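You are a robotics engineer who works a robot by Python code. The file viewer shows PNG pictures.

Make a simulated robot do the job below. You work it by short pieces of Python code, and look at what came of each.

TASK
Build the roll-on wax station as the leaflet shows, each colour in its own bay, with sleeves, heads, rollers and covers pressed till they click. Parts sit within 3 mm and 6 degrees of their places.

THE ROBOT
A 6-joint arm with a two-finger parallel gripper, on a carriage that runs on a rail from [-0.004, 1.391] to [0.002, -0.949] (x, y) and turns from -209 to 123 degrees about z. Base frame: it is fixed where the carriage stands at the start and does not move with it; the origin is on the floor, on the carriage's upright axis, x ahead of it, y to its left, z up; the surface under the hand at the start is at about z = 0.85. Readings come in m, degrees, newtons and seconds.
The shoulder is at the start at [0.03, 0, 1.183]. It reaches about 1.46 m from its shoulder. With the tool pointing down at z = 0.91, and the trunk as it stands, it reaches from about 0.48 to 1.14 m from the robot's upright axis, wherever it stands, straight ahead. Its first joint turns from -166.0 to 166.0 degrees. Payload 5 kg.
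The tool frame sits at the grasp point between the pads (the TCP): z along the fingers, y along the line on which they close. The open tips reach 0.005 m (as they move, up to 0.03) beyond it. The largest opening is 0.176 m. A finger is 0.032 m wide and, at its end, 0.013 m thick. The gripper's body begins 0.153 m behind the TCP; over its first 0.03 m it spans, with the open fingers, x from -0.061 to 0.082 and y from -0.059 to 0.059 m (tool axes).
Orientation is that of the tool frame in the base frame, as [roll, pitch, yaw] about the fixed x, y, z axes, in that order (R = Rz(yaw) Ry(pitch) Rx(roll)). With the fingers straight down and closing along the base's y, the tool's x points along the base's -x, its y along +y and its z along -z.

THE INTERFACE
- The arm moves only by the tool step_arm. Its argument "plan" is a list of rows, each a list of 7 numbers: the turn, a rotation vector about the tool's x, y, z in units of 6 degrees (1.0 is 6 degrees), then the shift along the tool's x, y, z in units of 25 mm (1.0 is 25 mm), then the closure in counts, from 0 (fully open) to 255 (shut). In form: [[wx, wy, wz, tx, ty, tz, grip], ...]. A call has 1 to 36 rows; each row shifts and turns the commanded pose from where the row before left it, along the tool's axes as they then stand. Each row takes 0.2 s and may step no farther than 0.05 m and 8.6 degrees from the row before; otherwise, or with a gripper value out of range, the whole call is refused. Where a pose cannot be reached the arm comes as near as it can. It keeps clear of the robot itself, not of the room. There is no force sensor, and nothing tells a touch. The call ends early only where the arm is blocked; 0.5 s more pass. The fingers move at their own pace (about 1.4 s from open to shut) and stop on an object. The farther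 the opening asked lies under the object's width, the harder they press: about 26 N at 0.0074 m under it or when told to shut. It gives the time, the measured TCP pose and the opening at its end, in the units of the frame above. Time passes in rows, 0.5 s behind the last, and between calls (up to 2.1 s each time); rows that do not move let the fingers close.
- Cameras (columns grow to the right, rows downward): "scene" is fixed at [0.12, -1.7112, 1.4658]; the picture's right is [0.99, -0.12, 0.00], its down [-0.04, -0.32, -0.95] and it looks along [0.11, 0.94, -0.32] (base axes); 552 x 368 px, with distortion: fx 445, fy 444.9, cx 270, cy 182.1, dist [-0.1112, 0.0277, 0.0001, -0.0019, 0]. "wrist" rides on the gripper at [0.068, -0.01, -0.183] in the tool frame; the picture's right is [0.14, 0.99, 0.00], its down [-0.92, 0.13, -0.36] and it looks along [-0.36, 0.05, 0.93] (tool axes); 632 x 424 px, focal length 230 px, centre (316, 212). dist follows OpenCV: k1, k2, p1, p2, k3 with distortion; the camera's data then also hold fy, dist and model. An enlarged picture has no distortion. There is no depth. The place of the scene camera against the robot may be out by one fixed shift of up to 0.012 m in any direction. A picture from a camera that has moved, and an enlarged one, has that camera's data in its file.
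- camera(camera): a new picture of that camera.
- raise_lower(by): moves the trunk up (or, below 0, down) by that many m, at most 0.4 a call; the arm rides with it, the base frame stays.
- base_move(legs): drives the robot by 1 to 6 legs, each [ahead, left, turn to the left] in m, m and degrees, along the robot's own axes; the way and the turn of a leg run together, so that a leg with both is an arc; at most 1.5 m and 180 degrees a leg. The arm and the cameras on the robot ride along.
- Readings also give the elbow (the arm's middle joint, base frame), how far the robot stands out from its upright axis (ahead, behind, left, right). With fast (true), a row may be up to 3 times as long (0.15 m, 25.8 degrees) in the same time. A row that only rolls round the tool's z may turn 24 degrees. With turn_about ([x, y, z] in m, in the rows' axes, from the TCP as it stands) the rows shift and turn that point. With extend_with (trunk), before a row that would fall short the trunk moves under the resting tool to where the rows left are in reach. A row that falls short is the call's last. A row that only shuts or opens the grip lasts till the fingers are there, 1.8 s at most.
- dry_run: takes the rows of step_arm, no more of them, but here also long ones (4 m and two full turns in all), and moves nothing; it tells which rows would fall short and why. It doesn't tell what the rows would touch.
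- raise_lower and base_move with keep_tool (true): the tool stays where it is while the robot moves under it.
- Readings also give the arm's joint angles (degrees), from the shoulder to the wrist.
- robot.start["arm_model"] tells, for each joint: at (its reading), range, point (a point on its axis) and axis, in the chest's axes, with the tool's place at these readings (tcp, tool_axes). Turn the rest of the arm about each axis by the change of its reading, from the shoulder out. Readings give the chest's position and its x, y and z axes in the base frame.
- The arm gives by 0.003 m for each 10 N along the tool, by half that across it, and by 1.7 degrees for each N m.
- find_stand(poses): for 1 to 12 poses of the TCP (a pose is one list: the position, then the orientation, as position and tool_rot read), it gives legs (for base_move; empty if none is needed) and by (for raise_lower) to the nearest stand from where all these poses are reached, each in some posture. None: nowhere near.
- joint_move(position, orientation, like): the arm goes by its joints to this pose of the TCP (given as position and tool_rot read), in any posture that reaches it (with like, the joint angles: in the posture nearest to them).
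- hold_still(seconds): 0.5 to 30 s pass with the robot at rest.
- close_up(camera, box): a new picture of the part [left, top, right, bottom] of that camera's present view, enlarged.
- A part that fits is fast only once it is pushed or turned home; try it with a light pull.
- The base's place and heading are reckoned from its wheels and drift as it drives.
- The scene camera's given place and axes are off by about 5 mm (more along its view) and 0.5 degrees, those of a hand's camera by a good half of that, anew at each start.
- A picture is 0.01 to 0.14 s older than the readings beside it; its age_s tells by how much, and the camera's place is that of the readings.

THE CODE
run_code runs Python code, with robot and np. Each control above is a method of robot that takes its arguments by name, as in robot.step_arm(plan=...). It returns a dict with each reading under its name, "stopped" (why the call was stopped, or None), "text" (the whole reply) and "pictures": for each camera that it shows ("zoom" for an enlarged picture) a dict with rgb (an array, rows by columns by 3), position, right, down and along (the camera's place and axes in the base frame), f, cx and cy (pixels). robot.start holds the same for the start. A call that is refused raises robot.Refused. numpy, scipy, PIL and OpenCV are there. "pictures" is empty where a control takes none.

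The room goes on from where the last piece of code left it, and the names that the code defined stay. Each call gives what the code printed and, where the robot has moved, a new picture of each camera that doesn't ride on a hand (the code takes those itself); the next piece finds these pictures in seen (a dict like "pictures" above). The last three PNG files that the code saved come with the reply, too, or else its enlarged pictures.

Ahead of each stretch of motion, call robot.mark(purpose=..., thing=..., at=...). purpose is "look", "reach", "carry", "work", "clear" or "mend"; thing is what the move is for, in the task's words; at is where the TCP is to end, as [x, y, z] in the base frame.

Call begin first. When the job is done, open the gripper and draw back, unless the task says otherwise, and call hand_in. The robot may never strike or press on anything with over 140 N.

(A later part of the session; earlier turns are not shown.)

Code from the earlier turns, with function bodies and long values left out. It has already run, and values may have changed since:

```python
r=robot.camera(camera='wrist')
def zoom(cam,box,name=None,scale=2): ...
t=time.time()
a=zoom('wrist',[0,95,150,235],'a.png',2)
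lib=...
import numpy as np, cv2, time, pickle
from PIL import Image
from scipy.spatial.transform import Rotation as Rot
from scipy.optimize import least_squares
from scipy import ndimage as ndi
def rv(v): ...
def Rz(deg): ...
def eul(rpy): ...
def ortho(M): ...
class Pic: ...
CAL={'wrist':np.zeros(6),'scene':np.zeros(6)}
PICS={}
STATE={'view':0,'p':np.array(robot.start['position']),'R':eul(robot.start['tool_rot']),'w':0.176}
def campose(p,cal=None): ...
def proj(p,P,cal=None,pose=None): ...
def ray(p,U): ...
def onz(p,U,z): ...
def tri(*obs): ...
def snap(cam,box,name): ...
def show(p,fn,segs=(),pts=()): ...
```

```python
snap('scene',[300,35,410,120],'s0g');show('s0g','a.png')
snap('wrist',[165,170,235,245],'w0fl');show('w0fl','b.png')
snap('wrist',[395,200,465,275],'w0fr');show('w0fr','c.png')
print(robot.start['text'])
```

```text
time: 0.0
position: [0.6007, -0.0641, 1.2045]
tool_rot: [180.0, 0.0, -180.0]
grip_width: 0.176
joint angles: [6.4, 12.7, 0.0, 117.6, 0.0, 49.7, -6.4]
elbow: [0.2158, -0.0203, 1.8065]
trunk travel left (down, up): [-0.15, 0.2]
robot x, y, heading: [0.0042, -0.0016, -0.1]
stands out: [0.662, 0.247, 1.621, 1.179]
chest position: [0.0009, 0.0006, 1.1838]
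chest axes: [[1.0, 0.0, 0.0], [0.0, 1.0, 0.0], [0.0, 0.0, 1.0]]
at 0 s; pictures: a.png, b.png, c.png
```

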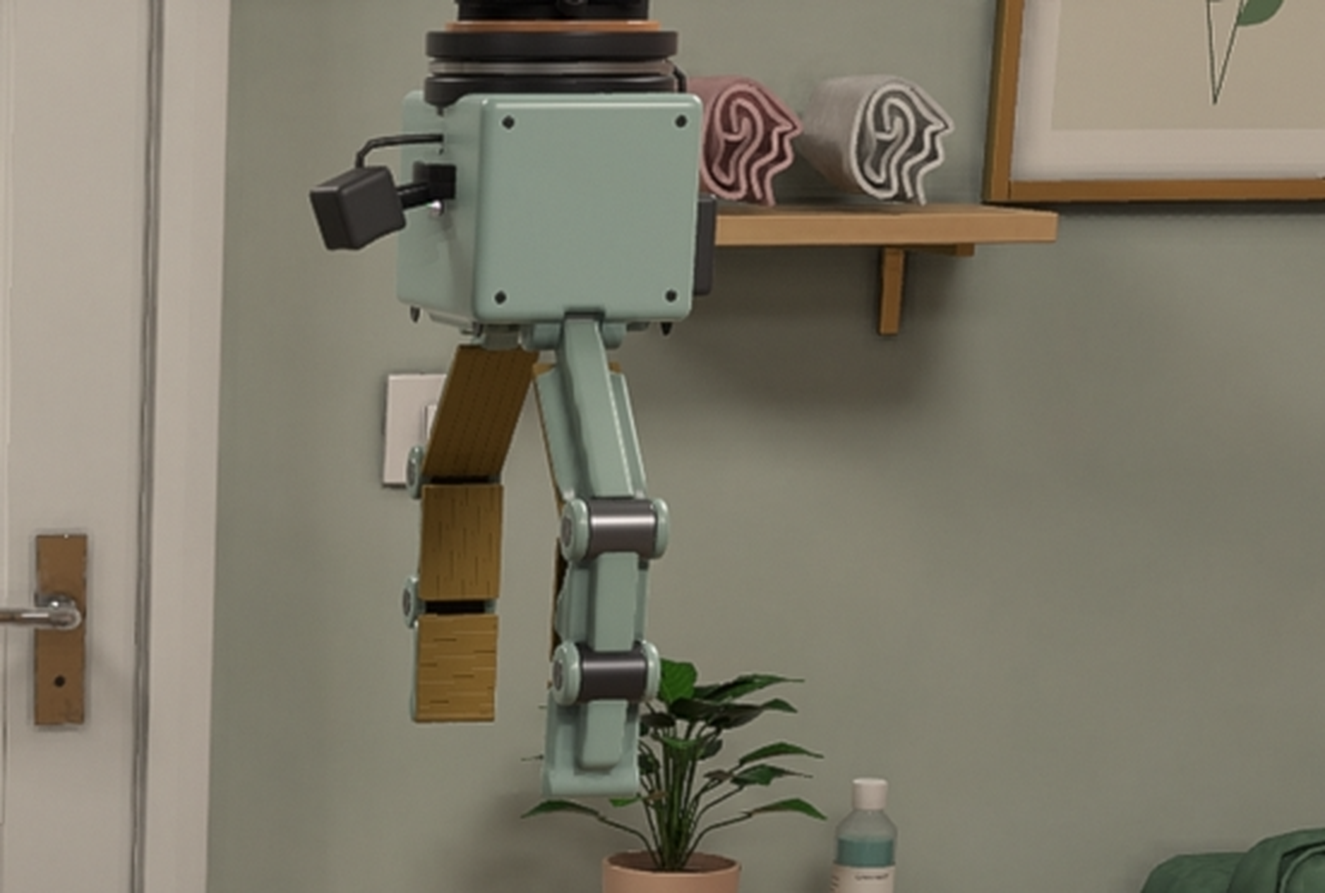

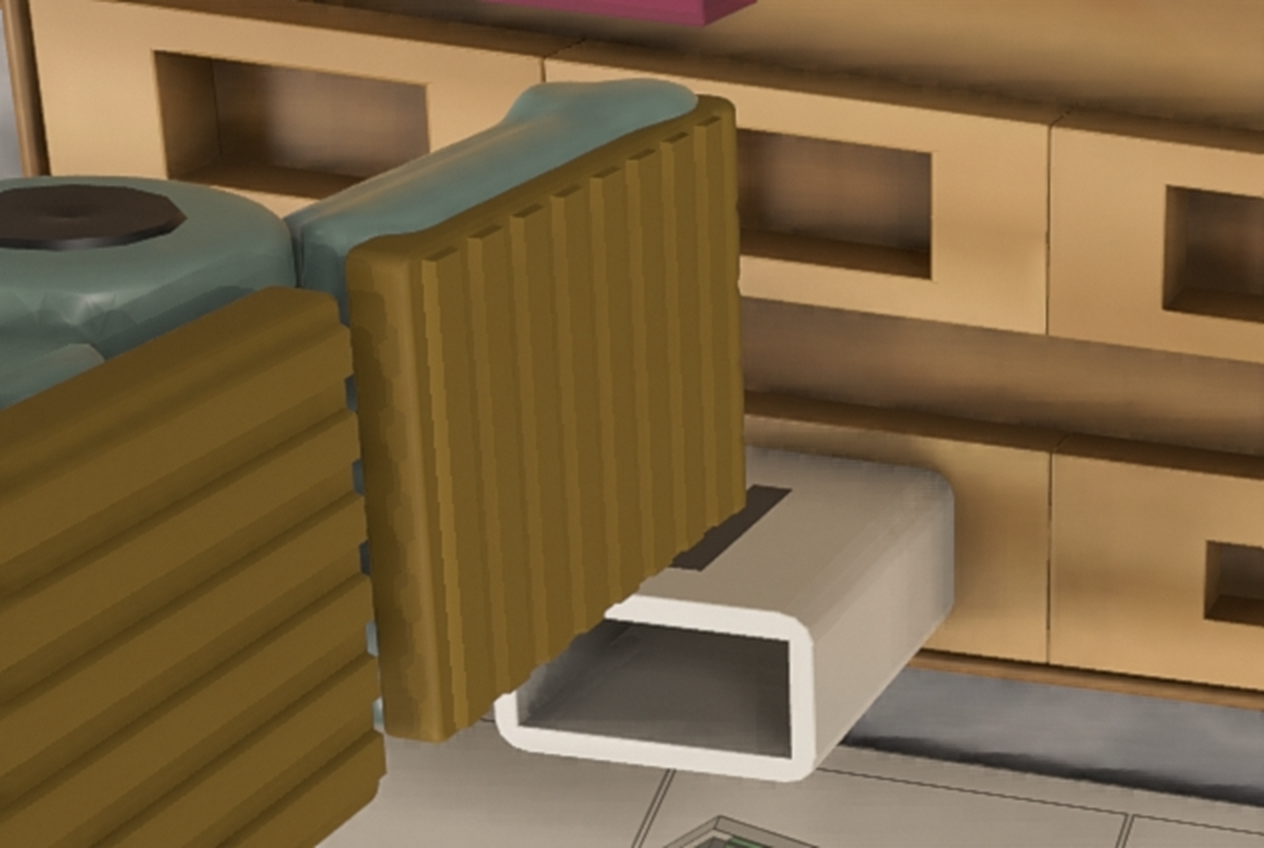

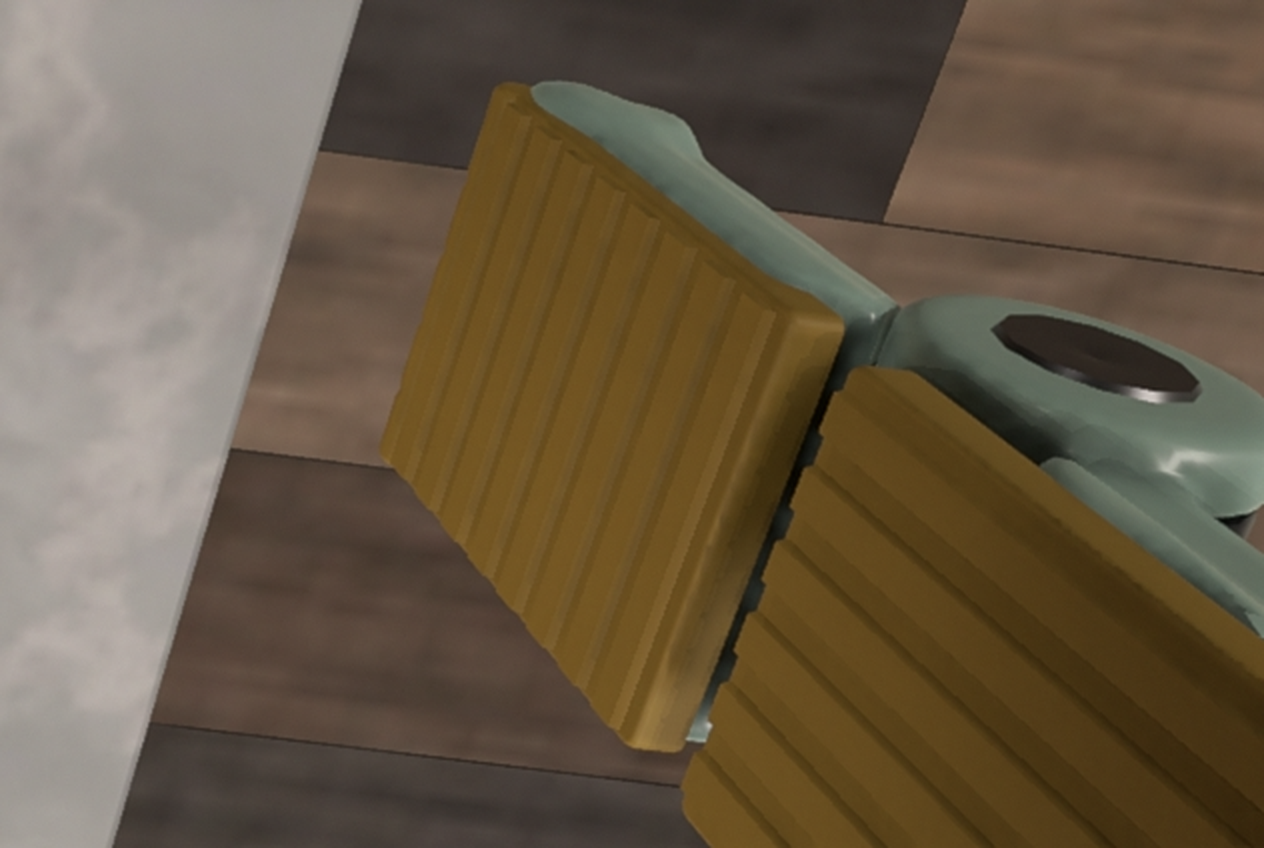

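```python
def P_(n,U,z): return np.round(onz(n,U,z),4)
print('S2 top',[P_('w0fl',u,0.95) for u in [(790,640),(790,757),(518,725)]])
print('S3 top',[P_('w0d',u,0.947) for u in [(353,260),(537,283),(526,371),(340,345)]])
print('S4 top',[P_('w0d',u,0.943) for u in [(524,635),(597,662),(535,784),(457,760)]])
print('S1 scene',[P_('s0d',u,0.95) for u in [(182,452),(277,452),(350,517),(263,520)]])
print('S2 scene',[P_('s0d',u,0.95) for u in [(27,330),(120,328),(182,385),(103,388)]])
print('leaflet corner',tri(('w0d',(258,468)),('s0d',(125,322))))
print('leaflet bottom',P_('s0c',(840,308),0.853),P_('w0d',(258,468),0.853))
snap('scene',[420,130,502,185],'s0e')
for zt in [1.05,1.08,1.11]: print(zt,P_('s0e',(303,13),zt),P_('s0e',(1285,440),zt))
# finger tips in tool frame, from the wrist camera
p0,R0=STATE['p'],STATE['R']
for n,U,y in [('w0fl',(734,100),-0.088),('w0fl',(746,508),-0.088),('w0fr',(497,84),0.088),('w0fr',(380,452),0.088),('w0fl',(415,255),-0.088),('w0fl',(443,740),-0.088),('w0fr',(787,312),0.088),('w0fr',(625,745),0.088)]:
    C,d=ray(n,U);C=R0.T@(C-p0);d=R0.T@d;print(n,C+d*(y-C[1])/d[1])
print('scene tips',proj(PICS['s0g'],[p0+R0@np.array(v) for v in [(0.016,0.088,0.005),(-0.016,0.088,0.005),(0.016,-0.088,0.005),(-0.016,-0.088,0.005)]])*2.4)
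print(robot.dry_run(plan=[[0,0,0,-6.8,-8.6,7,150]]))
```

```text
S2 top [array([ 0.7644, -0.2561,  0.95  ]), array([ 0.789 , -0.2566,  0.95  ]), array([ 0.7892, -0.3068,  0.95  ])]
S3 top [array([ 0.7233, -0.0827,  0.947 ]), array([ 0.7231, -0.0326,  0.947 ]), array([ 0.7498, -0.0317,  0.947 ]), array([ 0.749 , -0.0834,  0.947 ])]
S4 top [array([ 0.838, -0.019,  0.943]), array([0.8444, 0.004 , 0.943 ]), array([ 0.8912, -0.0076,  0.943 ]), array([ 0.8856, -0.0326,  0.943 ])]
S1 scene [array([ 0.7557, -0.3632,  0.95  ]), array([ 0.7796, -0.3661,  0.95  ]), array([ 0.7774, -0.4128,  0.95  ]), array([ 0.7553, -0.4122,  0.95  ])]
S2 scene [array([ 0.7539, -0.2668,  0.95  ]), array([ 0.7794, -0.2682,  0.95  ]), array([ 0.7768, -0.3143,  0.95  ]), array([ 0.7554, -0.3141,  0.95  ])]
leaflet corner (array([ 0.8402, -0.1091,  0.8889]), [np.float64(14.11), np.float64(14.11)])
leaflet bottom [ 0.8293 -0.5169  0.853 ] [ 0.8452 -0.1081  0.853 ]
1.05 [1.1473 0.1962 1.05  ] [ 1.1376 -0.3005  1.05  ]
1.08 [1.0732 0.0586 1.08  ] [ 1.0642 -0.4023  1.08  ]
1.11 [ 0.9991 -0.079   1.11  ] [ 0.9908 -0.5041  1.11  ]
w0fl [ 0.0135 -0.088  -0.0026]
w0fl [-0.0178 -0.088  -0.0025]
w0fr [0.0108 0.088  0.0055]
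w0fr [-0.0214  0.088   0.0053]
w0fl [ 0.0143 -0.088  -0.0435]
w0fl [-0.0157 -0.088  -0.0444]
w0fr [ 0.0114  0.088  -0.0371]
w0fr [-0.0203  0.088  -0.0372]
scene tips [[428.6691 722.6139]
 [507.8255 721.1539]
 [554.107  796.216 ]
 [641.1307 794.4396]]
{'stopped': None, 'text': 'every row is in reach', 'every row is in reach': '', 'pictures': {}}
at 0 s; pictures: scene, 030_zoom.png
```

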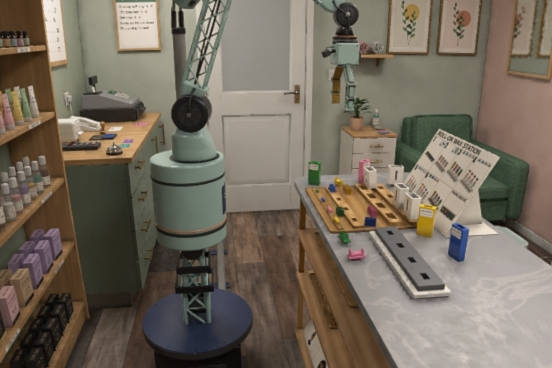

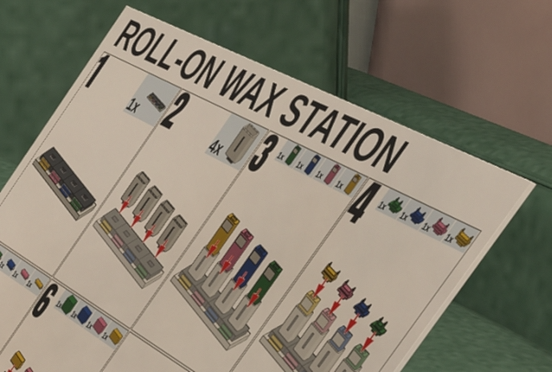

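```python
RX=np.diag([1.,-1,-1])
def Rof(yaw,tilt=(0,0,0)): return rv(np.radians(tilt))@Rz(yaw)@RX
CMD={'p':STATE['p'].copy(),'yaw':180.0,'tilt':np.zeros(3),'g':0.0}
LOG=[]
def counts(w): return float(np.clip(255*(1-w/0.176),0,255))
def update(r,verbose=True):
    STATE['view']+=1;STATE['p']=np.array(r['position']);STATE['R']=eul(r['tool_rot']);STATE['w']=r['grip_width'];STATE['r']=r
    e=Rot.from_matrix(STATE['R']@Rof(CMD['yaw'],CMD['tilt']).T).as_rotvec()
    LOG.append(dict(view=STATE['view'],cmd={k:np.copy(v) for k,v in CMD.items()},r={k:v for k,v in r.items() if k!='pictures'}))
    if verbose: print('v%d t=%.1f'%(STATE['view'],r['time']),'stopped:',r['stopped'],'pos',STATE['p'],'meas-cmd mm',np.round(1000*(STATE['p']-CMD['p']),1),'rot err',np.round(np.degrees(e),2),'w',r['grip_width'],'j',r['joint angles'],'chest',r.get('chest position'))
def rows_of(poses):
    p,R=CMD['p'],Rof(CMD['yaw'],CMD['tilt']);rows=[]
    for q,yaw,tilt,g in poses:
        Rn=Rof(yaw,tilt);w=np.degrees(Rot.from_matrix(R.T@Rn).as_rotvec())/6;t=R.T@(q-p)/0.025
        rows.append([float(x) for x in np.r_[w,t]]+[float(g)]);p,R=q,Rn
    return rows
def run(poses,dry=False,verbose=True):
    assert len(poses)<=36,len(poses)
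    rows=rows_of(poses)
    if dry: return robot.dry_run(plan=rows)['text']
    r=robot.step_arm(plan=rows)
    q,yaw,tilt,g=poses[-1];CMD.update(p=np.array(q),yaw=yaw,tilt=np.array(tilt,float),g=g)
    update(r,verbose);return r
def path(wps,yaw=None,tilt=None,g=None,vmax=0.04,wmax=8.2,rad=0.05,turn=(0,1),gspan=(0,1),ramp=3,nmin=2):
    """smooth rounded polyline; the turn and the grip change run over the given shares of its length"""
    P=[CMD['p']]+[np.array(w,float) for w in wps]
    yaw=CMD['yaw'] if yaw is None else yaw;tilt=CMD['tilt'] if tilt is None else np.array(tilt,float);g=CMD['g'] if g is None else g
    pts=[P[0]]
    for i in range(1,len(P)-1):
        a,b,c=P[i-1],P[i],P[i+1];la,lc=np.linalg.norm(b-a),np.linalg.norm(c-b)
        rr=rad[i-1] if np.ndim(rad) else rad
        ra=min(rr,la*(0.5 if i>1 else 0.6));rc=min(rr,lc*(0.5 if i<len(P)-2 else 0.6))
        A=b+(a-b)/la*ra;C=b+(c-b)/lc*rc
        pts+=[(1-t)**2*A+2*t*(1-t)*b+t*t*C for t in np.linspace(0,1,20)]
    pts.append(P[-1]);pts=np.array(pts)
    s=np.r_[0,np.cumsum(np.linalg.norm(np.diff(pts,axis=0),axis=1)+1e-9)];L=s[-1]
    u=np.linspace(0,1,600);X=np.array([np.interp(u*L,s,pts[:,k]) for k in range(3)]).T
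    def sm(x):
        x=np.clip(x,0,1);e=0.15
        return np.where(x<e,x*x/(2*e),np.where(x>1-e,(1-e)-(1-x)**2/(2*e),x-e/2))/(1-e)
    a=sm((u-turn[0])/(turn[1]-turn[0]));ga=np.clip((u-gspan[0])/(gspan[1]-gspan[0]),0,1)
    ang=np.hypot(yaw-CMD['yaw'],np.linalg.norm(tilt-CMD['tilt']))
    cost=np.r_[0,np.cumsum(np.maximum(np.linalg.norm(np.diff(X,axis=0),axis=1)/vmax,np.diff(a)*ang/wmax)+1e-12)]
    T=cost[-1]
    for n in range(nmin,200):
        v=np.minimum(1,np.minimum((np.arange(n)+1)/(ramp+.0),(n-np.arange(n))/(ramp+.0)))
        if v.sum()>=T:break
    c=np.cumsum(v)/v.sum()*T;uu=np.interp(c,cost,u);uu[-1]=1
    out=[]
    for x in uu:
        aa=np.interp(x,u,a);out.append((np.array([np.interp(x,u,X[:,k]) for k in range(3)]),CMD['yaw']+aa*(yaw-CMD['yaw']),CMD['tilt']+aa*(tilt-CMD['tilt']),CMD['g']+np.interp(x,u,ga)*(g-CMD['g'])))
    return out
def mark(purpose,thing,at): robot.mark(purpose=purpose,thing=thing,at=[float(x) for x in at])
# more resting views from the start pose, for calibration
for n,box in [('w0g',[0,110,105,180]),('w0h',[195,115,300,185]),('w0i',[235,165,340,235]),('w0j',[140,60,245,130]),('w0k',[235,85,340,155])]: snap('wrist',box,n)
tgt=[0.772,-0.283,1.07]
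pl=path([tgt],yaw=90,g=counts(0.07),gspan=(0,0.6))
print(len(pl),run(pl,dry=True))
mark('reach','sleeve',[0.772,-0.283,0.95])
r=run(pl)
print(r['text'],r['pictures'].keys())
p=snap('wrist',None,'w1');show(p,'a.png');print(p.C0,p.R0.T,STATE['R'].T@(p.C0-STATE['p']))
```

```text
14 every row is in reach
v1 t=3.3 stopped: None pos [ 0.7719 -0.2819  1.0701] meas-cmd mm [-0.1  1.1  0.1] rot err [ 0.1  0.6 -0.2] w 0.0699 j [20.8, 35.9, 0.0, 96.0, -0.1, 48.6, 69.3] chest [0.0006, 0.0007, 1.1838]
time: 3.3
position: [0.7719, -0.2819, 1.0701]
tool_rot: [-179.4, -0.1, 89.8]
grip_width: 0.0699
joint angles: [20.8, 35.9, 0.0, 96.0, -0.1, 48.6, 69.3]
elbow: [0.4191, -0.1498, 1.6813]
joints allow a turn about the tool's z of: [100.0, -240.0]
trunk travel left (down, up): [-0.15, 0.2]
robot x, y, heading: [0.0042, -0.0016, -0.1]
stands out: [0.843, 0.247, 1.621, 1.179]
chest position: [0.0006, 0.0007, 1.1838]
chest axes: [[1.0, 0.0, 0.0003], [0.0, 1.0, -0.0001], [-0.0003, 0.0001, 1.0]] dict_keys([])
[ 0.7644 -0.2166  1.2542] [[ 0.9906  0.1368 -0.0075]
 [ 0.1302 -0.9232  0.3615]
 [ 0.0425 -0.3591 -0.9323]] [ 0.0656 -0.0097 -0.1839]
at 3 s; pictures: scene, a.png
```

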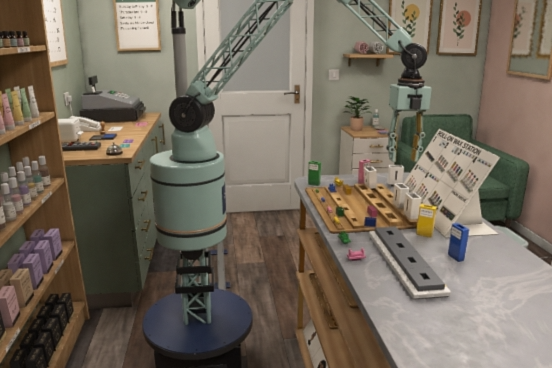

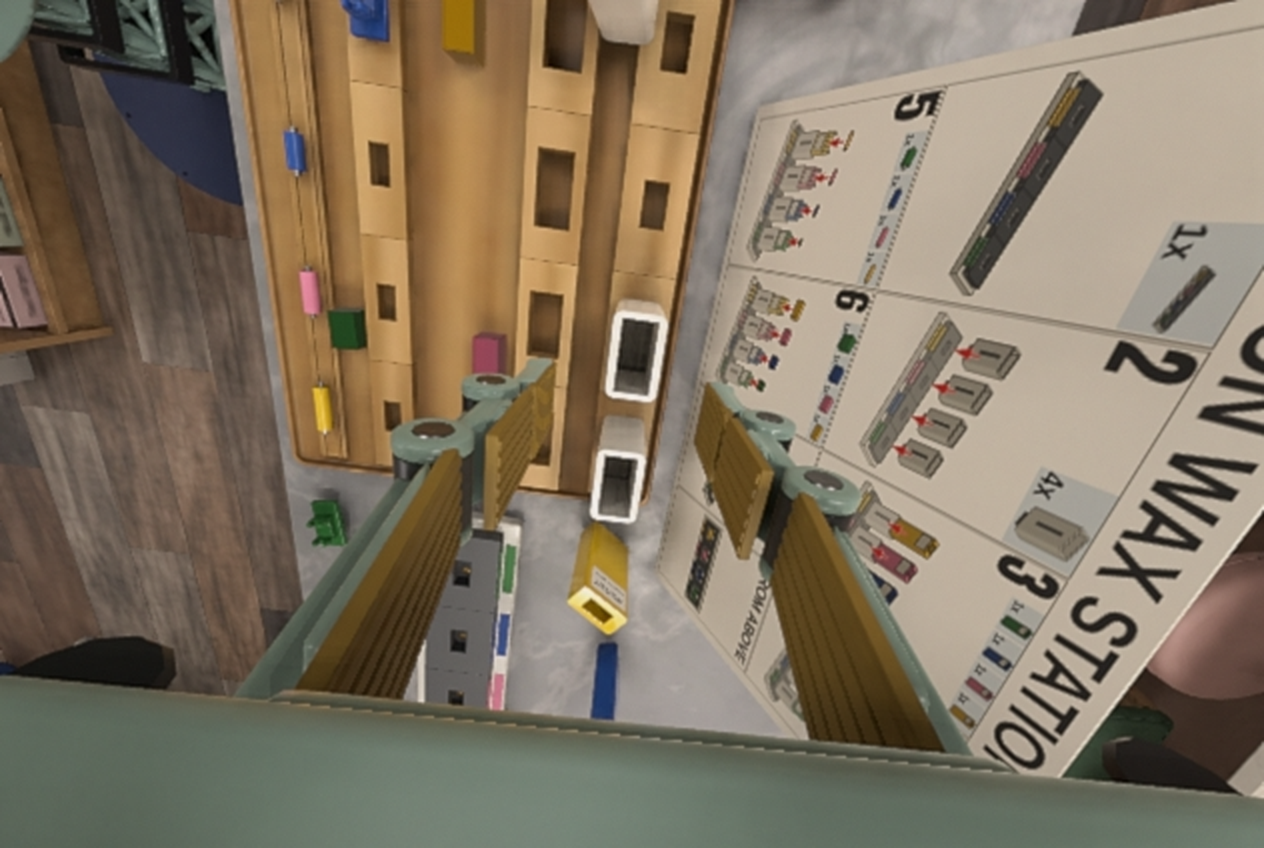

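```python
for n,box in [('w1a',[265,140,370,210]),('w1b',[260,200,365,270]),('w1c',[250,50,355,120]),('w1d',[130,55,235,125]),('w1e',[130,120,235,190]),('w1f',[195,250,345,355]),('w1g',[250,0,355,70]),('w1h',[130,180,265,280])]: snap('wrist',box,n)
snap('scene',[365,100,457,190],'s1a')
show('w1a','a.png');show('w1f','b.png');show('s1a','c.png')
```

```text
at 3 s; pictures: a.png, b.png, c.png
```

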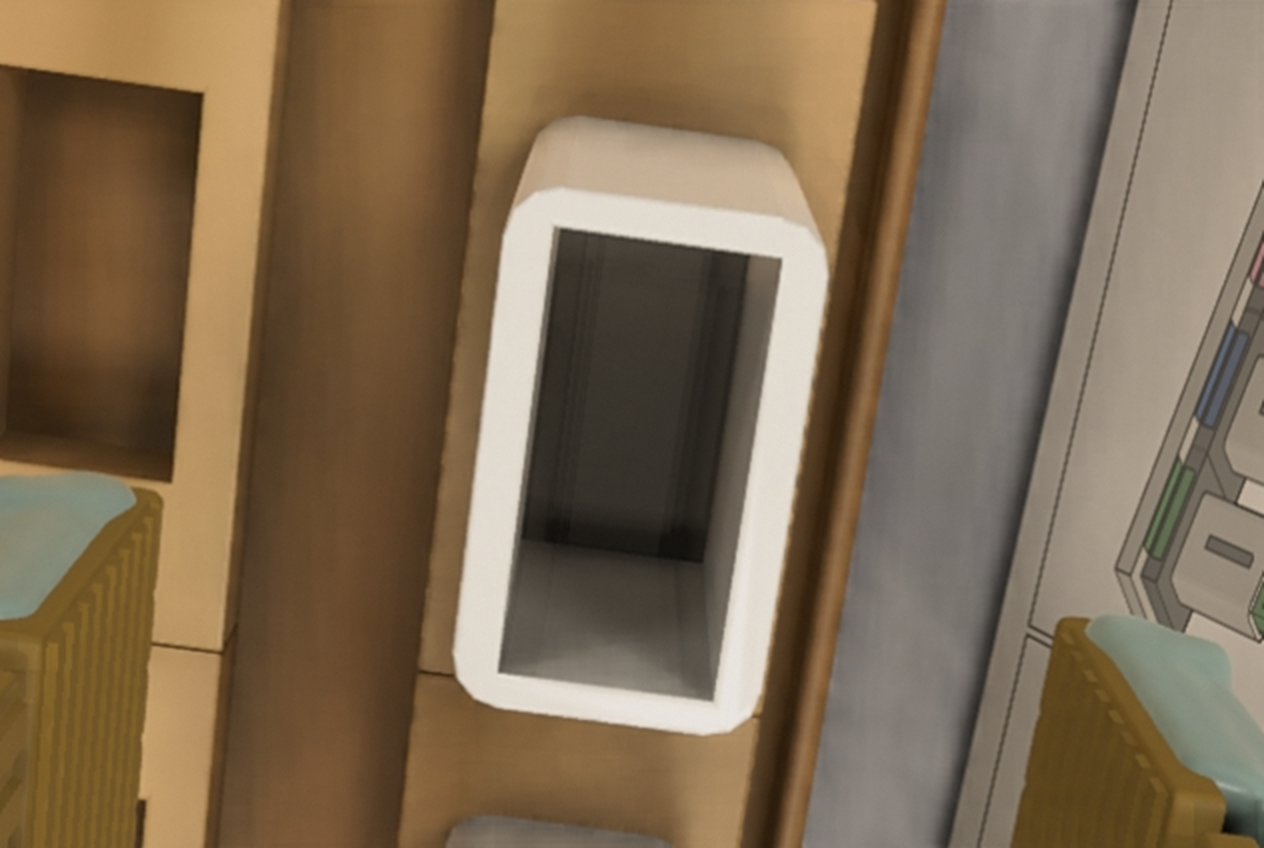

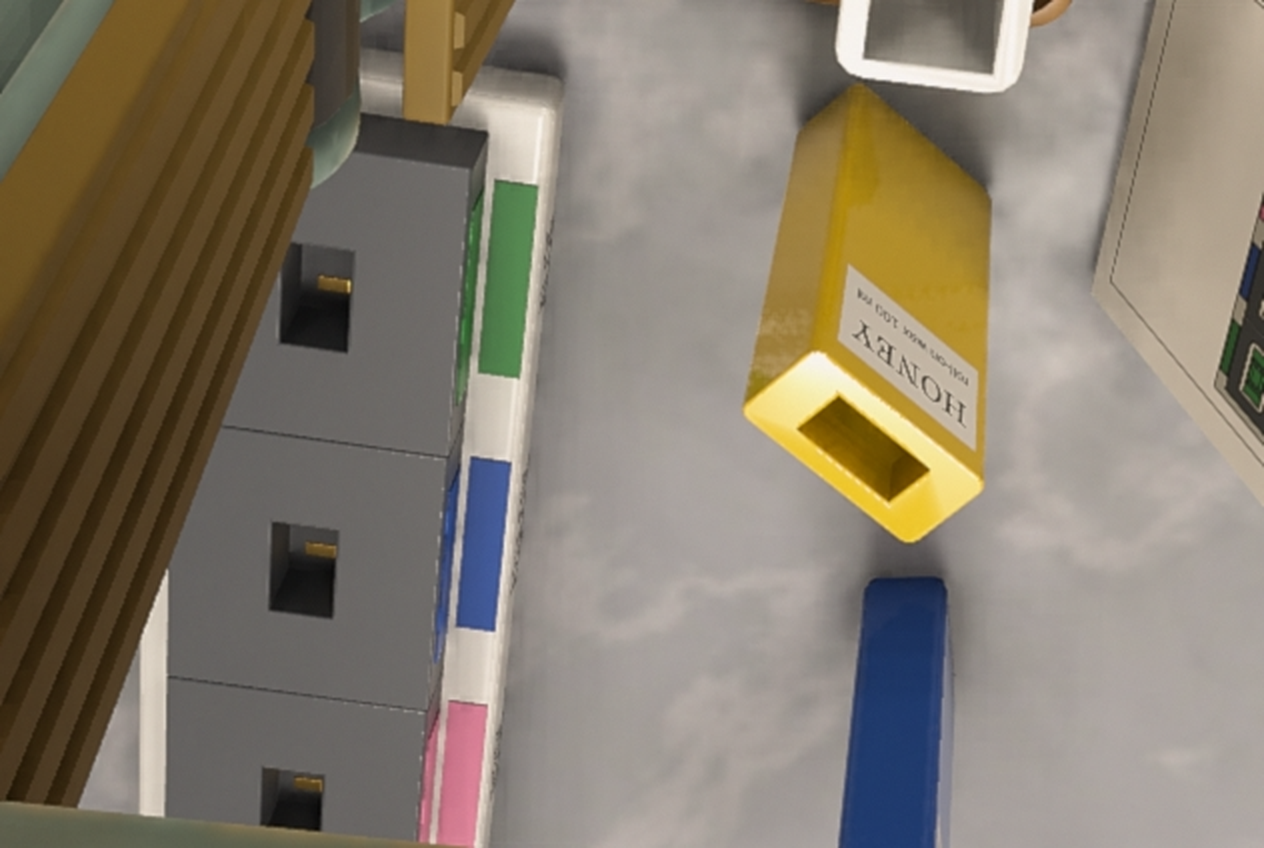

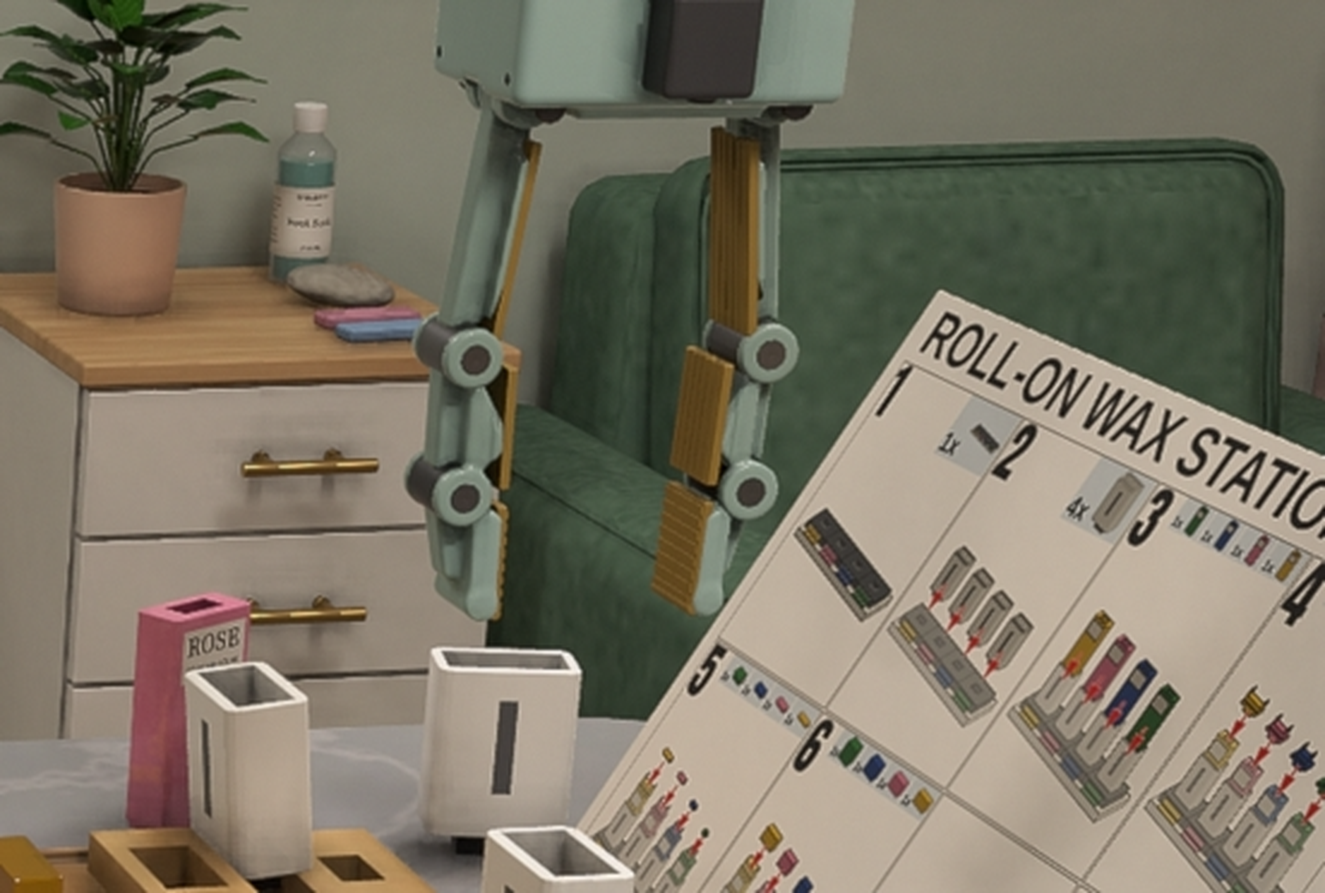

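```python
PAR={};OBJ={};OBS=[];PRIOR={}
def rect(L,W,z=0,cx=0,pre=''):
    c=[np.array([cx+sx*L/2,sy*W/2,z]) for sx,sy in [(1,1),(-1,1),(-1,-1),(1,-1)]]
    return {pre+n:(c[i],c[(i+1)%4]) for i,n in enumerate(['+w','-l','-w','+l'])}
def m_row(n,P):
    d={}
    for i in range(4): d.update(rect(P[n+'.L'],P[n+'.W'],0,(i-1.5)*P[n+'.pitch'],'h%d'%i))
    return d
def m_base(n,P):
    d=m_row(n,P);d.update(rect(P[n+'.Lo'],P[n+'.Wo'],0,0,'o'));return d
def m_sleeve(n,P):
    d=rect(P['S.L'],P['S.W'],0,0,'i');o=rect(P['S.Lo'],P['S.Wo'],0,0,'o');d.update(o);return d
def m_cart(n,P):
    d=rect(P['C.L'],P['C.W'],0,0,'i');d.update(rect(P['C.Lo'],P['C.Wo'],-0.0005,0,'o'));return d
def addobj(n,model,x,y,z,a,tx=0,ty=0,**dims):
    OBJ[n]=model
    for k,v in dict(x=x,y=y,z=z,a=a,tx=tx,ty=ty,**dims).items(): PAR[n+'.'+k]=float(v)
def opose(n,P=None):
    P=PAR if P is None else P
    return np.array([P[n+'.x'],P[n+'.y'],P[n+'.z']]),rv(np.radians([P[n+'.tx'],P[n+'.ty'],0]))@Rz(P[n+'.a'])
def osegs(n,P=None):
    P=PAR if P is None else P
    t,R=opose(n,P);return {k:(t+R@a,t+R@b) for k,(a,b) in OBJ[n](n,P).items()}
for c in ['wrist','scene']:
    for k in range(6): PAR['%s.%d'%(c,k)]=0.0
    s=(0.3,0.003) if c=='wrist' else (0.6,0.012)
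    for k in range(6): PRIOR['%s.%d'%(c,k)]=(0,np.radians(s[0]) if k<3 else s[1])
def campose(p,cal=None,P=None):
    P=PAR if P is None else P
    c=np.array([P['%s.%d'%(p.cam,k)] for k in range(6)])
    C,R=p.C0+p.R0@c[3:6],p.R0@rv(c[:3])
    if 'v%d.0'%p.view in P:
        v=np.array([P['v%d.%d'%(p.view,k)] for k in range(6)]);C=C+v[3:];R=rv(v[:3])@R
    return C,R
def find_edge(p,a,b,r=4,t0=.12,t1=.88,dslope=None,pol=0,sig=0.6,minlen=5,prior=True):
    """a,b: picture points; returns two points on the strongest nearby straight edge"""
    H,W=p.rgb.shape[:2];L=np.linalg.norm(b-a)
    if L<minlen or L>5000:return None
    t=(b-a)/L;nrm=np.array([-t[1],t[0]])
    s=np.arange(t0*L,t1*L,1.0);X=a+s[:,None]*t;ok=(X[:,0]>r+4)&(X[:,0]<W-r-4)&(X[:,1]>r+4)&(X[:,1]<H-r-4)
    s=s[ok]
    if len(s)<minlen*0.7:return None
    if len(s)>120:s=np.linspace(s[0],s[-1],120)
    st=0.125;D=np.arange(-r-3,r+3.01,st);G=a+s[:,None,None]*t+D[None,:,None]*nrm-0.5
    if not hasattr(p,'spl'):p.spl=[ndi.spline_filter(p.rgb[...,k].astype(np.float32),3,output=np.float32) for k in range(3)]
    I=np.stack([ndi.map_coordinates(p.spl[k],[G[...,1],G[...,0]],order=3,prefilter=False,mode='nearest') for k in range(3)],-1)
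    g=ndi.gaussian_filter1d(I,sig/st,axis=1,order=1)/st
    u=(s-s[0])/(s[-1]-s[0])-0.5;ms=dslope if dslope is not None else min(1.5*r,max(1.0,0.04*(s[-1]-s[0])))
    best=(-1,0,0,0);i0=np.where(np.abs(D)<=r)[0]
    for m in np.arange(-ms,ms+.01,0.125):
        idx=np.clip(i0[None,:]+np.round(m*u/st).astype(int)[:,None],0,len(D)-1)
        v=g[np.arange(len(s))[:,None],idx].mean(0);sc=np.linalg.norm(v,axis=1)
        if pol: sc=sc*(np.sign(v.sum(1))==pol)
        pk=np.r_[False,(sc[1:-1]>=sc[:-2])&(sc[1:-1]>=sc[2:]),False]
        ww=sc*pk*(np.exp(-0.5*(D[i0]/(0.8*r))**2) if prior else 1);j=np.argmax(ww)
        if ww[j]>best[0]:best=(ww[j],D[i0[j]],m,sc[j],v[j])
    if best[0]<=0:return None
    _,d,m,strength,v=best;v=v/np.linalg.norm(v)
    # per-sample peaks and a robust line
    gp=ndi.gaussian_filter1d(g@v,1.0,axis=0);win=np.abs(D[None,:]-(d+m*u)[:,None])<=1.5
    q=np.where(win,gp,-1e9);j=q.argmax(1);pk=q.max(1);dd=D[j];good=(pk>0.4*strength)&(np.abs(dd-(d+m*u))<1.0)
    if good.sum()<max(3,0.35*len(s)):return None
    for it in range(3):
        co=np.polyfit(u[good],dd[good],1);e=dd-np.polyval(co,u);good2=good&(np.abs(e)<max(0.25,2.5*e[good].std()))
        if good2.sum()>=3:good=good2
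    m0,sd=u[good].mean(),u[good].std();uu=np.array([m0-sd,m0+sd])
    pts=a+(s[0]+(uu+.5)*(s[-1]-s[0]))[:,None]*t+np.polyval(co,uu)[:,None]*nrm
    return pts,strength,good.mean()
def measure(pn,on,keys=None,r=4,smin=4,fmin=0.6,sg=0.35,skip=(),pols={},**kw):
    p=PICS[pn];S=osegs(on);out=[];C,R=campose(p)
    OBS[:]=[o for o in OBS if not(o['p']==pn and o['o']==on and (keys is None or any(o['k'].startswith(x) for x in keys)))]
    for k,(A,B) in S.items():
        if keys is not None and not any(k.startswith(x) for x in keys):continue
        if any(k.startswith(x) for x in skip):continue
        if min((A-C)@R[:,2],(B-C)@R[:,2])<0.02:continue
        a,b=proj(p,[A,B]);e=find_edge(p,a,b,r=r,**kw)
        if e is None or e[1]<smin or e[2]<fmin:continue
        OBS.append(dict(p=pn,o=on,k=k,uv=e[0],s=e[1],sg=sg));out.append(k)
    return out
def resid(obs,P):
    segs={o:osegs(o,P) for o in set(x['o'] for x in obs)};poses={};out=np.zeros((len(obs),2))
    for i,o in enumerate(obs):
        p=PICS[o['p']];key=(p.cam,p.view)
        if key not in poses:poses[key]=campose(p,P=P)
        C,R=poses[key];A,B=segs[o['o']][o['k']];a=(A-C)@R;b=(B-C)@R;uv=o['uv']
        if o.get('pt'): out[i]=np.array([p.f*a[0]/a[2]+p.cx,p.f*a[1]/a[2]+p.cy])-uv;continue
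        n0=a[1]*b[2]-a[2]*b[1];n1=a[2]*b[0]-a[0]*b[2];n2=a[0]*b[1]-a[1]*b[0]
        out[i]=(n0*(uv[:,0]-p.cx)+n1*(uv[:,1]-p.cy)+n2*p.f)/np.hypot(n0,n1)
    return out
def pscale(k):
    e=k.split('.')[-1];return 0.1 if e in('a','tx','ty') else 1e-3
def solve(free,obs=None,verbose=True,fs=2.0,extra=None):
    obs=OBS if obs is None else obs;free=list(dict.fromkeys(free));sc=np.array([pscale(k) for k in free]);x0=np.array([PAR[k] for k in free]);sg=np.array([o['sg'] for o in obs])[:,None]
    pk=[k for k in free if k in PRIOR]
    def F(x):
        P=dict(PAR);P.update(zip(free,x0+x*sc));r=(resid(obs,P)/sg).ravel()
        r=np.sign(r)*fs*np.sqrt(np.log1p((r/fs)**2))
        return np.r_[r,[(P[k]-PRIOR[k][0])/PRIOR[k][1] for k in pk],x*1e-3,extra(P) if extra else []]
    s=least_squares(F,np.zeros(len(free)),method='lm',diff_step=None,max_nfev=30*len(free))
    PAR.update(zip(free,x0+s.x*sc));cov=np.linalg.pinv(s.jac.T@s.jac);SD.update(zip(free,np.sqrt(np.diag(cov))*sc))
    r=resid(obs,PAR)
    if verbose:print('n',len(obs),'median px',np.round(np.median(np.abs(r)),2),'rms',np.round(np.sqrt((r**2).mean()),2),'bad',[(o['p'],o['o'],o['k'],np.round(x,1).tolist()) for o,x in zip(obs,r) if np.abs(x).max()>4*o['sg']][:12])
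    return r
SD={}
def K(n,ks): return [n+'.'+k for k in ks.split()]
CAMW=K('wrist','0 1 2 3 4 5');CAMS=K('scene','0 1 2 3 4 5')
def pr(*names):
    for n in names:
        print(n,' '.join('%s=%.2f%s'%(k.split('.')[1],PAR[k]*(1 if pscale(k)==0.1 else 1000),('(%.2f)'%(SD[k]*(1 if pscale(k)==0.1 else 1000)) if k in SD else '')) for k in PAR if k.split('.')[0]==n))
def view(pn,objs,fn):
    segs=[s for o in objs for s in osegs(o).values()];C,R=campose(PICS[pn])
    segs=[s for s in segs if min((s[0]-C)@R[:,2],(s[1]-C)@R[:,2])>0.02]
    show(pn,fn,segs,[u for o in OBS if o['p']==pn for u in np.atleast_2d(o['uv'])])
def click(pn,on,k,U,end=0,sg=1.0):
    OBS.append(dict(p=pn,o=on,k=k,uv=np.array(U,float)/PICS[pn].sc,pt=True,sg=sg))
addobj('base',m_base,0.6335,-0.659,0.886,88.2,pitch=0.087,L=0.029,W=0.017,Lo=0.348,Wo=0.07)
addobj('rowH',m_row,0.573,-0.23,0.869,89,pitch=0.1,L=0.028,W=0.015)
addobj('rowC',m_row,0.70,-0.23,0.875,89,pitch=0.1,L=0.052,W=0.026)
addobj('rowS',m_row,0.777,-0.23,0.873,89,pitch=0.1,L=0.029,W=0.017)
# corner clicks to start from: '+w' starts at (+l,+w) = (+y,-x); '-l' at (-y,-x); '-w' at (-y,+x); '+l' at (+y,+x)
OBS.clear()
for pn,on,h,cs in [('w0e','base','h3',[(601,279),(505,266),(514,317),(607,332)]),('w0e','base','h2',[(331,234),(234,220),(247,271),(341,287)]),
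  ('s0b','base','h3',[(797,405),(835,459),(908,456),(864,403)]),('s0b','base','h2',[(929,569),(970,629),(1050,626),(1000,567)]),
  ('s0c','base','h0',[(625,610),(668,662),(721,659),(673,608)]),('w1f','base','h2',[(272,521),(269,610),(333,618),(339,530)]),
  ('w0b','rowH','h0',[(406,591),(272,574),(277,645),(411,664)]),('w0b','rowH','h1',[(859,658),(728,641),(730,711),(858,727)]),('w0c','rowH','h2',[(146,361),(42,348),(41,404),(144,418)]),
  ('s0b','rowH','h0',[(339,239),(365,281),(424,279),(393,238)]),('s0a','rowH','h2',[(470,632),(490,666),(544,664),(521,631)]),
  ('w0d','rowC','h3',[(464,78),(290,56),(284,139),(455,161)]),('s0a','rowC','h3',[(765,472),(811,526),(901,524),(849,470)]),('s0b','rowC','h0',[(777,178),(843,254),(950,249),(874,173)]),
  ('s0a','rowS','h3',[(1018,483),(1051,517),(1109,515),(1073,481)])]:
    for k,U in zip(['+w','-l','-w','+l'],cs): click(pn,on,h+k,U)
for k,U in [('h2+w',(537,147)),('h2-l',(535,226)),('h2-w',(569,230)),('h2+l',(575,152))]: click('w1','rowC',k,U)
for k,U in [('h2+w',(645,179)),('h2-l',(638,225)),('h2-w',(662,229)),('h2+l',(669,183))]: click('w1','rowS',k,U)
for k,U in [('h2+w',(369,141)),('h2-l',(372,183)),('h2-w',(390,186)),('h2+l',(388,144))]: click('w1','rowH',k,U)
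ROWP='x y z a pitch L W'
free=CAMW+CAMS+K('base',ROWP)+K('rowH',ROWP)+K('rowC',ROWP)+K('rowS','x y z a L W pitch')
solve(free,fs=30);solve(free);pr('wrist','scene','base','rowH','rowC','rowS')
```

```text
n 72 median px 0.35 rms 0.63 bad []
n 72 median px 0.32 rms 0.65 bad []
wrist 0=6.46(2.83) 1=-1.92(2.66) 2=0.12(3.77) 3=-0.20(1.71) 4=-0.33(1.76) 5=-0.45(2.77)
scene 0=3.58(2.22) 1=1.06(4.14) 2=-1.55(6.71) 3=3.57(6.84) 4=2.75(5.77) 5=6.84(9.13)
base x=632.93(1.68) y=-661.15(2.53) z=890.36(4.03) a=88.16(0.26) tx=0.00 ty=0.00 pitch=87.11(0.59) L=30.22(0.38) W=16.86(0.29) Lo=348.00 Wo=70.00
rowH x=569.98(0.48) y=-233.82(0.31) z=874.25(4.03) a=90.08(0.24) tx=0.00 ty=0.00 pitch=99.07(0.61) L=28.50(0.31) W=14.85(0.25)
rowC x=698.59(0.75) y=-234.00(0.85) z=880.93(4.19) a=90.09(0.27) tx=0.00 ty=0.00 pitch=99.19(0.71) L=51.41(0.59) W=26.74(0.45)
rowS x=771.35(1.81) y=-235.65(3.45) z=875.59(5.18) a=88.97(1.31) tx=0.00 ty=0.00 pitch=104.08(6.86) L=31.56(1.22) W=17.99(0.69)
at 3 s; pictures: none, as the robot has not moved
```

```python
OBS.clear()
vis={'w0a':{'base':['h1','h2']},'w0e':{'base':['h1','h2','h3'],'rowH':['h0']},'w0g':{'base':['h1','h2','h3']},'w0b':{'rowH':['h0','h1']},'w0j':{'rowH':['h0','h1']},'w0k':{'rowH':['h2']},'w0h':{'rowH':['h1','h2']},'w0i':{'rowC':['h2','h3'],'rowS':['h2']},'w0d':{'rowC':['h3']},
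'w0fl':{'rowC':['h0+w','h0-l','h1+w','h1+l','h2+w','h2-l']},
'w1c':{'rowC':['h2'],'rowS':['h2']},'w1g':{'rowC':['h3'],'rowS':['h3']},'w1d':{'rowH':['h2']},'w1e':{'rowH':['h1']},'w1h':{'rowH':['h0+w','h0+l','h0-w']},'w1f':{'base':['h2','h3','h1+l','h1+w','h1-w']},'w1a':{'rowC':['h1+l','h1-w','h1-l']},
's0a':{'rowH':['h1','h2'],'rowC':['h1','h2','h3'],'rowS':['h2','h3']},'s0b':{'rowH':['h0'],'rowC':['h0','h1'],'base':['h1','h2','h3']},'s0c':{'base':['h0','h1','h2','h3']}}
for k in ['L','W','pitch','a']: PAR['rowS.'+k]={'L':0.030,'W':0.017,'pitch':0.0991,'a':90.08}[k]
PAR['rowS.y']=-0.2335
for it,rr in enumerate([4,2]):
    for pn,d in vis.items():
        for on,keys in d.items(): measure(pn,on,keys,r=rr,smin=2.5)
    solve(free)
pr('wrist','scene','base','rowH','rowC','rowS')
addobj('S2',m_sleeve,0.7735,-0.283,0.953,90);PAR.update({'S.L':0.0505,'S.W':0.025,'S.Lo':0.06,'S.Wo':0.035})
for k,U in zip(['i+w','i-l','i-w','i+l'],[(554,225),(498,672),(713,701),(783,259)]): click('w1a','S2',k,U)
for k,U in zip(['i+w','i-l','i-w','i+l'],[(790,640),None,(518,725),(790,757)]):
    if U: click('w0fl','S2',k,U)
solve(K('S2','x y z a')+K('S','L W'),fs=30);pr('S2','S')
view('w1a',['S2','rowC'],'a.png');view('s0a',['rowH','rowC','rowS'],'b.png');view('w1f',['base'],'c.png')
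```

```text
n 184 median px 0.18 rms 0.55 bad [('w0g', 'base', 'h2+l', [1.9, 1.9]), ('w0g', 'base', 'h3+l', [1.5, 1.6]), ('w0i', 'rowS', 'h2+l', [4.7, 5.0]), ('s0a', 'rowS', 'h2-w', [1.7, 1.9]), ('s0a', 'rowS', 'h3-w', [2.5, 2.6])]
n 184 median px 0.17 rms 0.39 bad [('w0g', 'base', 'h3+l', [1.9, 2.0]), ('w0i', 'rowS', 'h2+l', [1.7, 1.9]), ('s0a', 'rowS', 'h2-w', [1.9, 2.0])]
wrist 0=5.26(0.38) 1=-0.56(1.47) 2=0.00(3.65) 3=-1.67(0.38) 4=-1.10(1.28) 5=-0.53(2.72)
scene 0=1.94(0.50) 1=0.75(3.72) 2=3.36(1.71) 3=5.49(5.82) 4=-2.74(2.93) 5=12.81(2.67)
base x=632.70(1.57) y=-659.35(0.59) z=892.01(2.95) a=88.14(0.23) tx=0.00 ty=0.00 pitch=86.72(0.13) L=30.48(0.09) W=16.74(0.06) Lo=348.00 Wo=70.00
rowH x=570.02(0.11) y=-234.00(0.05) z=876.03(2.95) a=90.09(0.22) tx=0.00 ty=0.00 pitch=98.63(0.11) L=28.56(0.05) W=14.74(0.04)
rowC x=698.09(0.18) y=-233.78(0.48) z=881.94(2.96) a=90.08(0.22) tx=0.00 ty=0.00 pitch=98.55(0.13) L=52.07(0.08) W=26.54(0.05)
rowS x=771.36(0.28) y=-234.51(0.77) z=878.22(2.98) a=90.71(0.24) tx=0.00 ty=0.00 pitch=98.64(0.18) L=30.87(0.10) W=16.26(0.14)
n 191 median px 0.17 rms 0.4 bad [('w0g', 'base', 'h3+l', [1.9, 2.0]), ('w0i', 'rowS', 'h2+l', [1.7, 1.9]), ('s0a', 'rowS', 'h2-w', [1.9, 2.0])]
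S2 x=771.97(0.11) y=-283.10(0.16) z=951.59(0.48) a=89.99(0.21) tx=0.00 ty=0.00
S L=50.44(0.21) W=24.81(0.21) Lo=60.00 Wo=35.00
at 3 s; pictures: a.png, b.png, c.png
```

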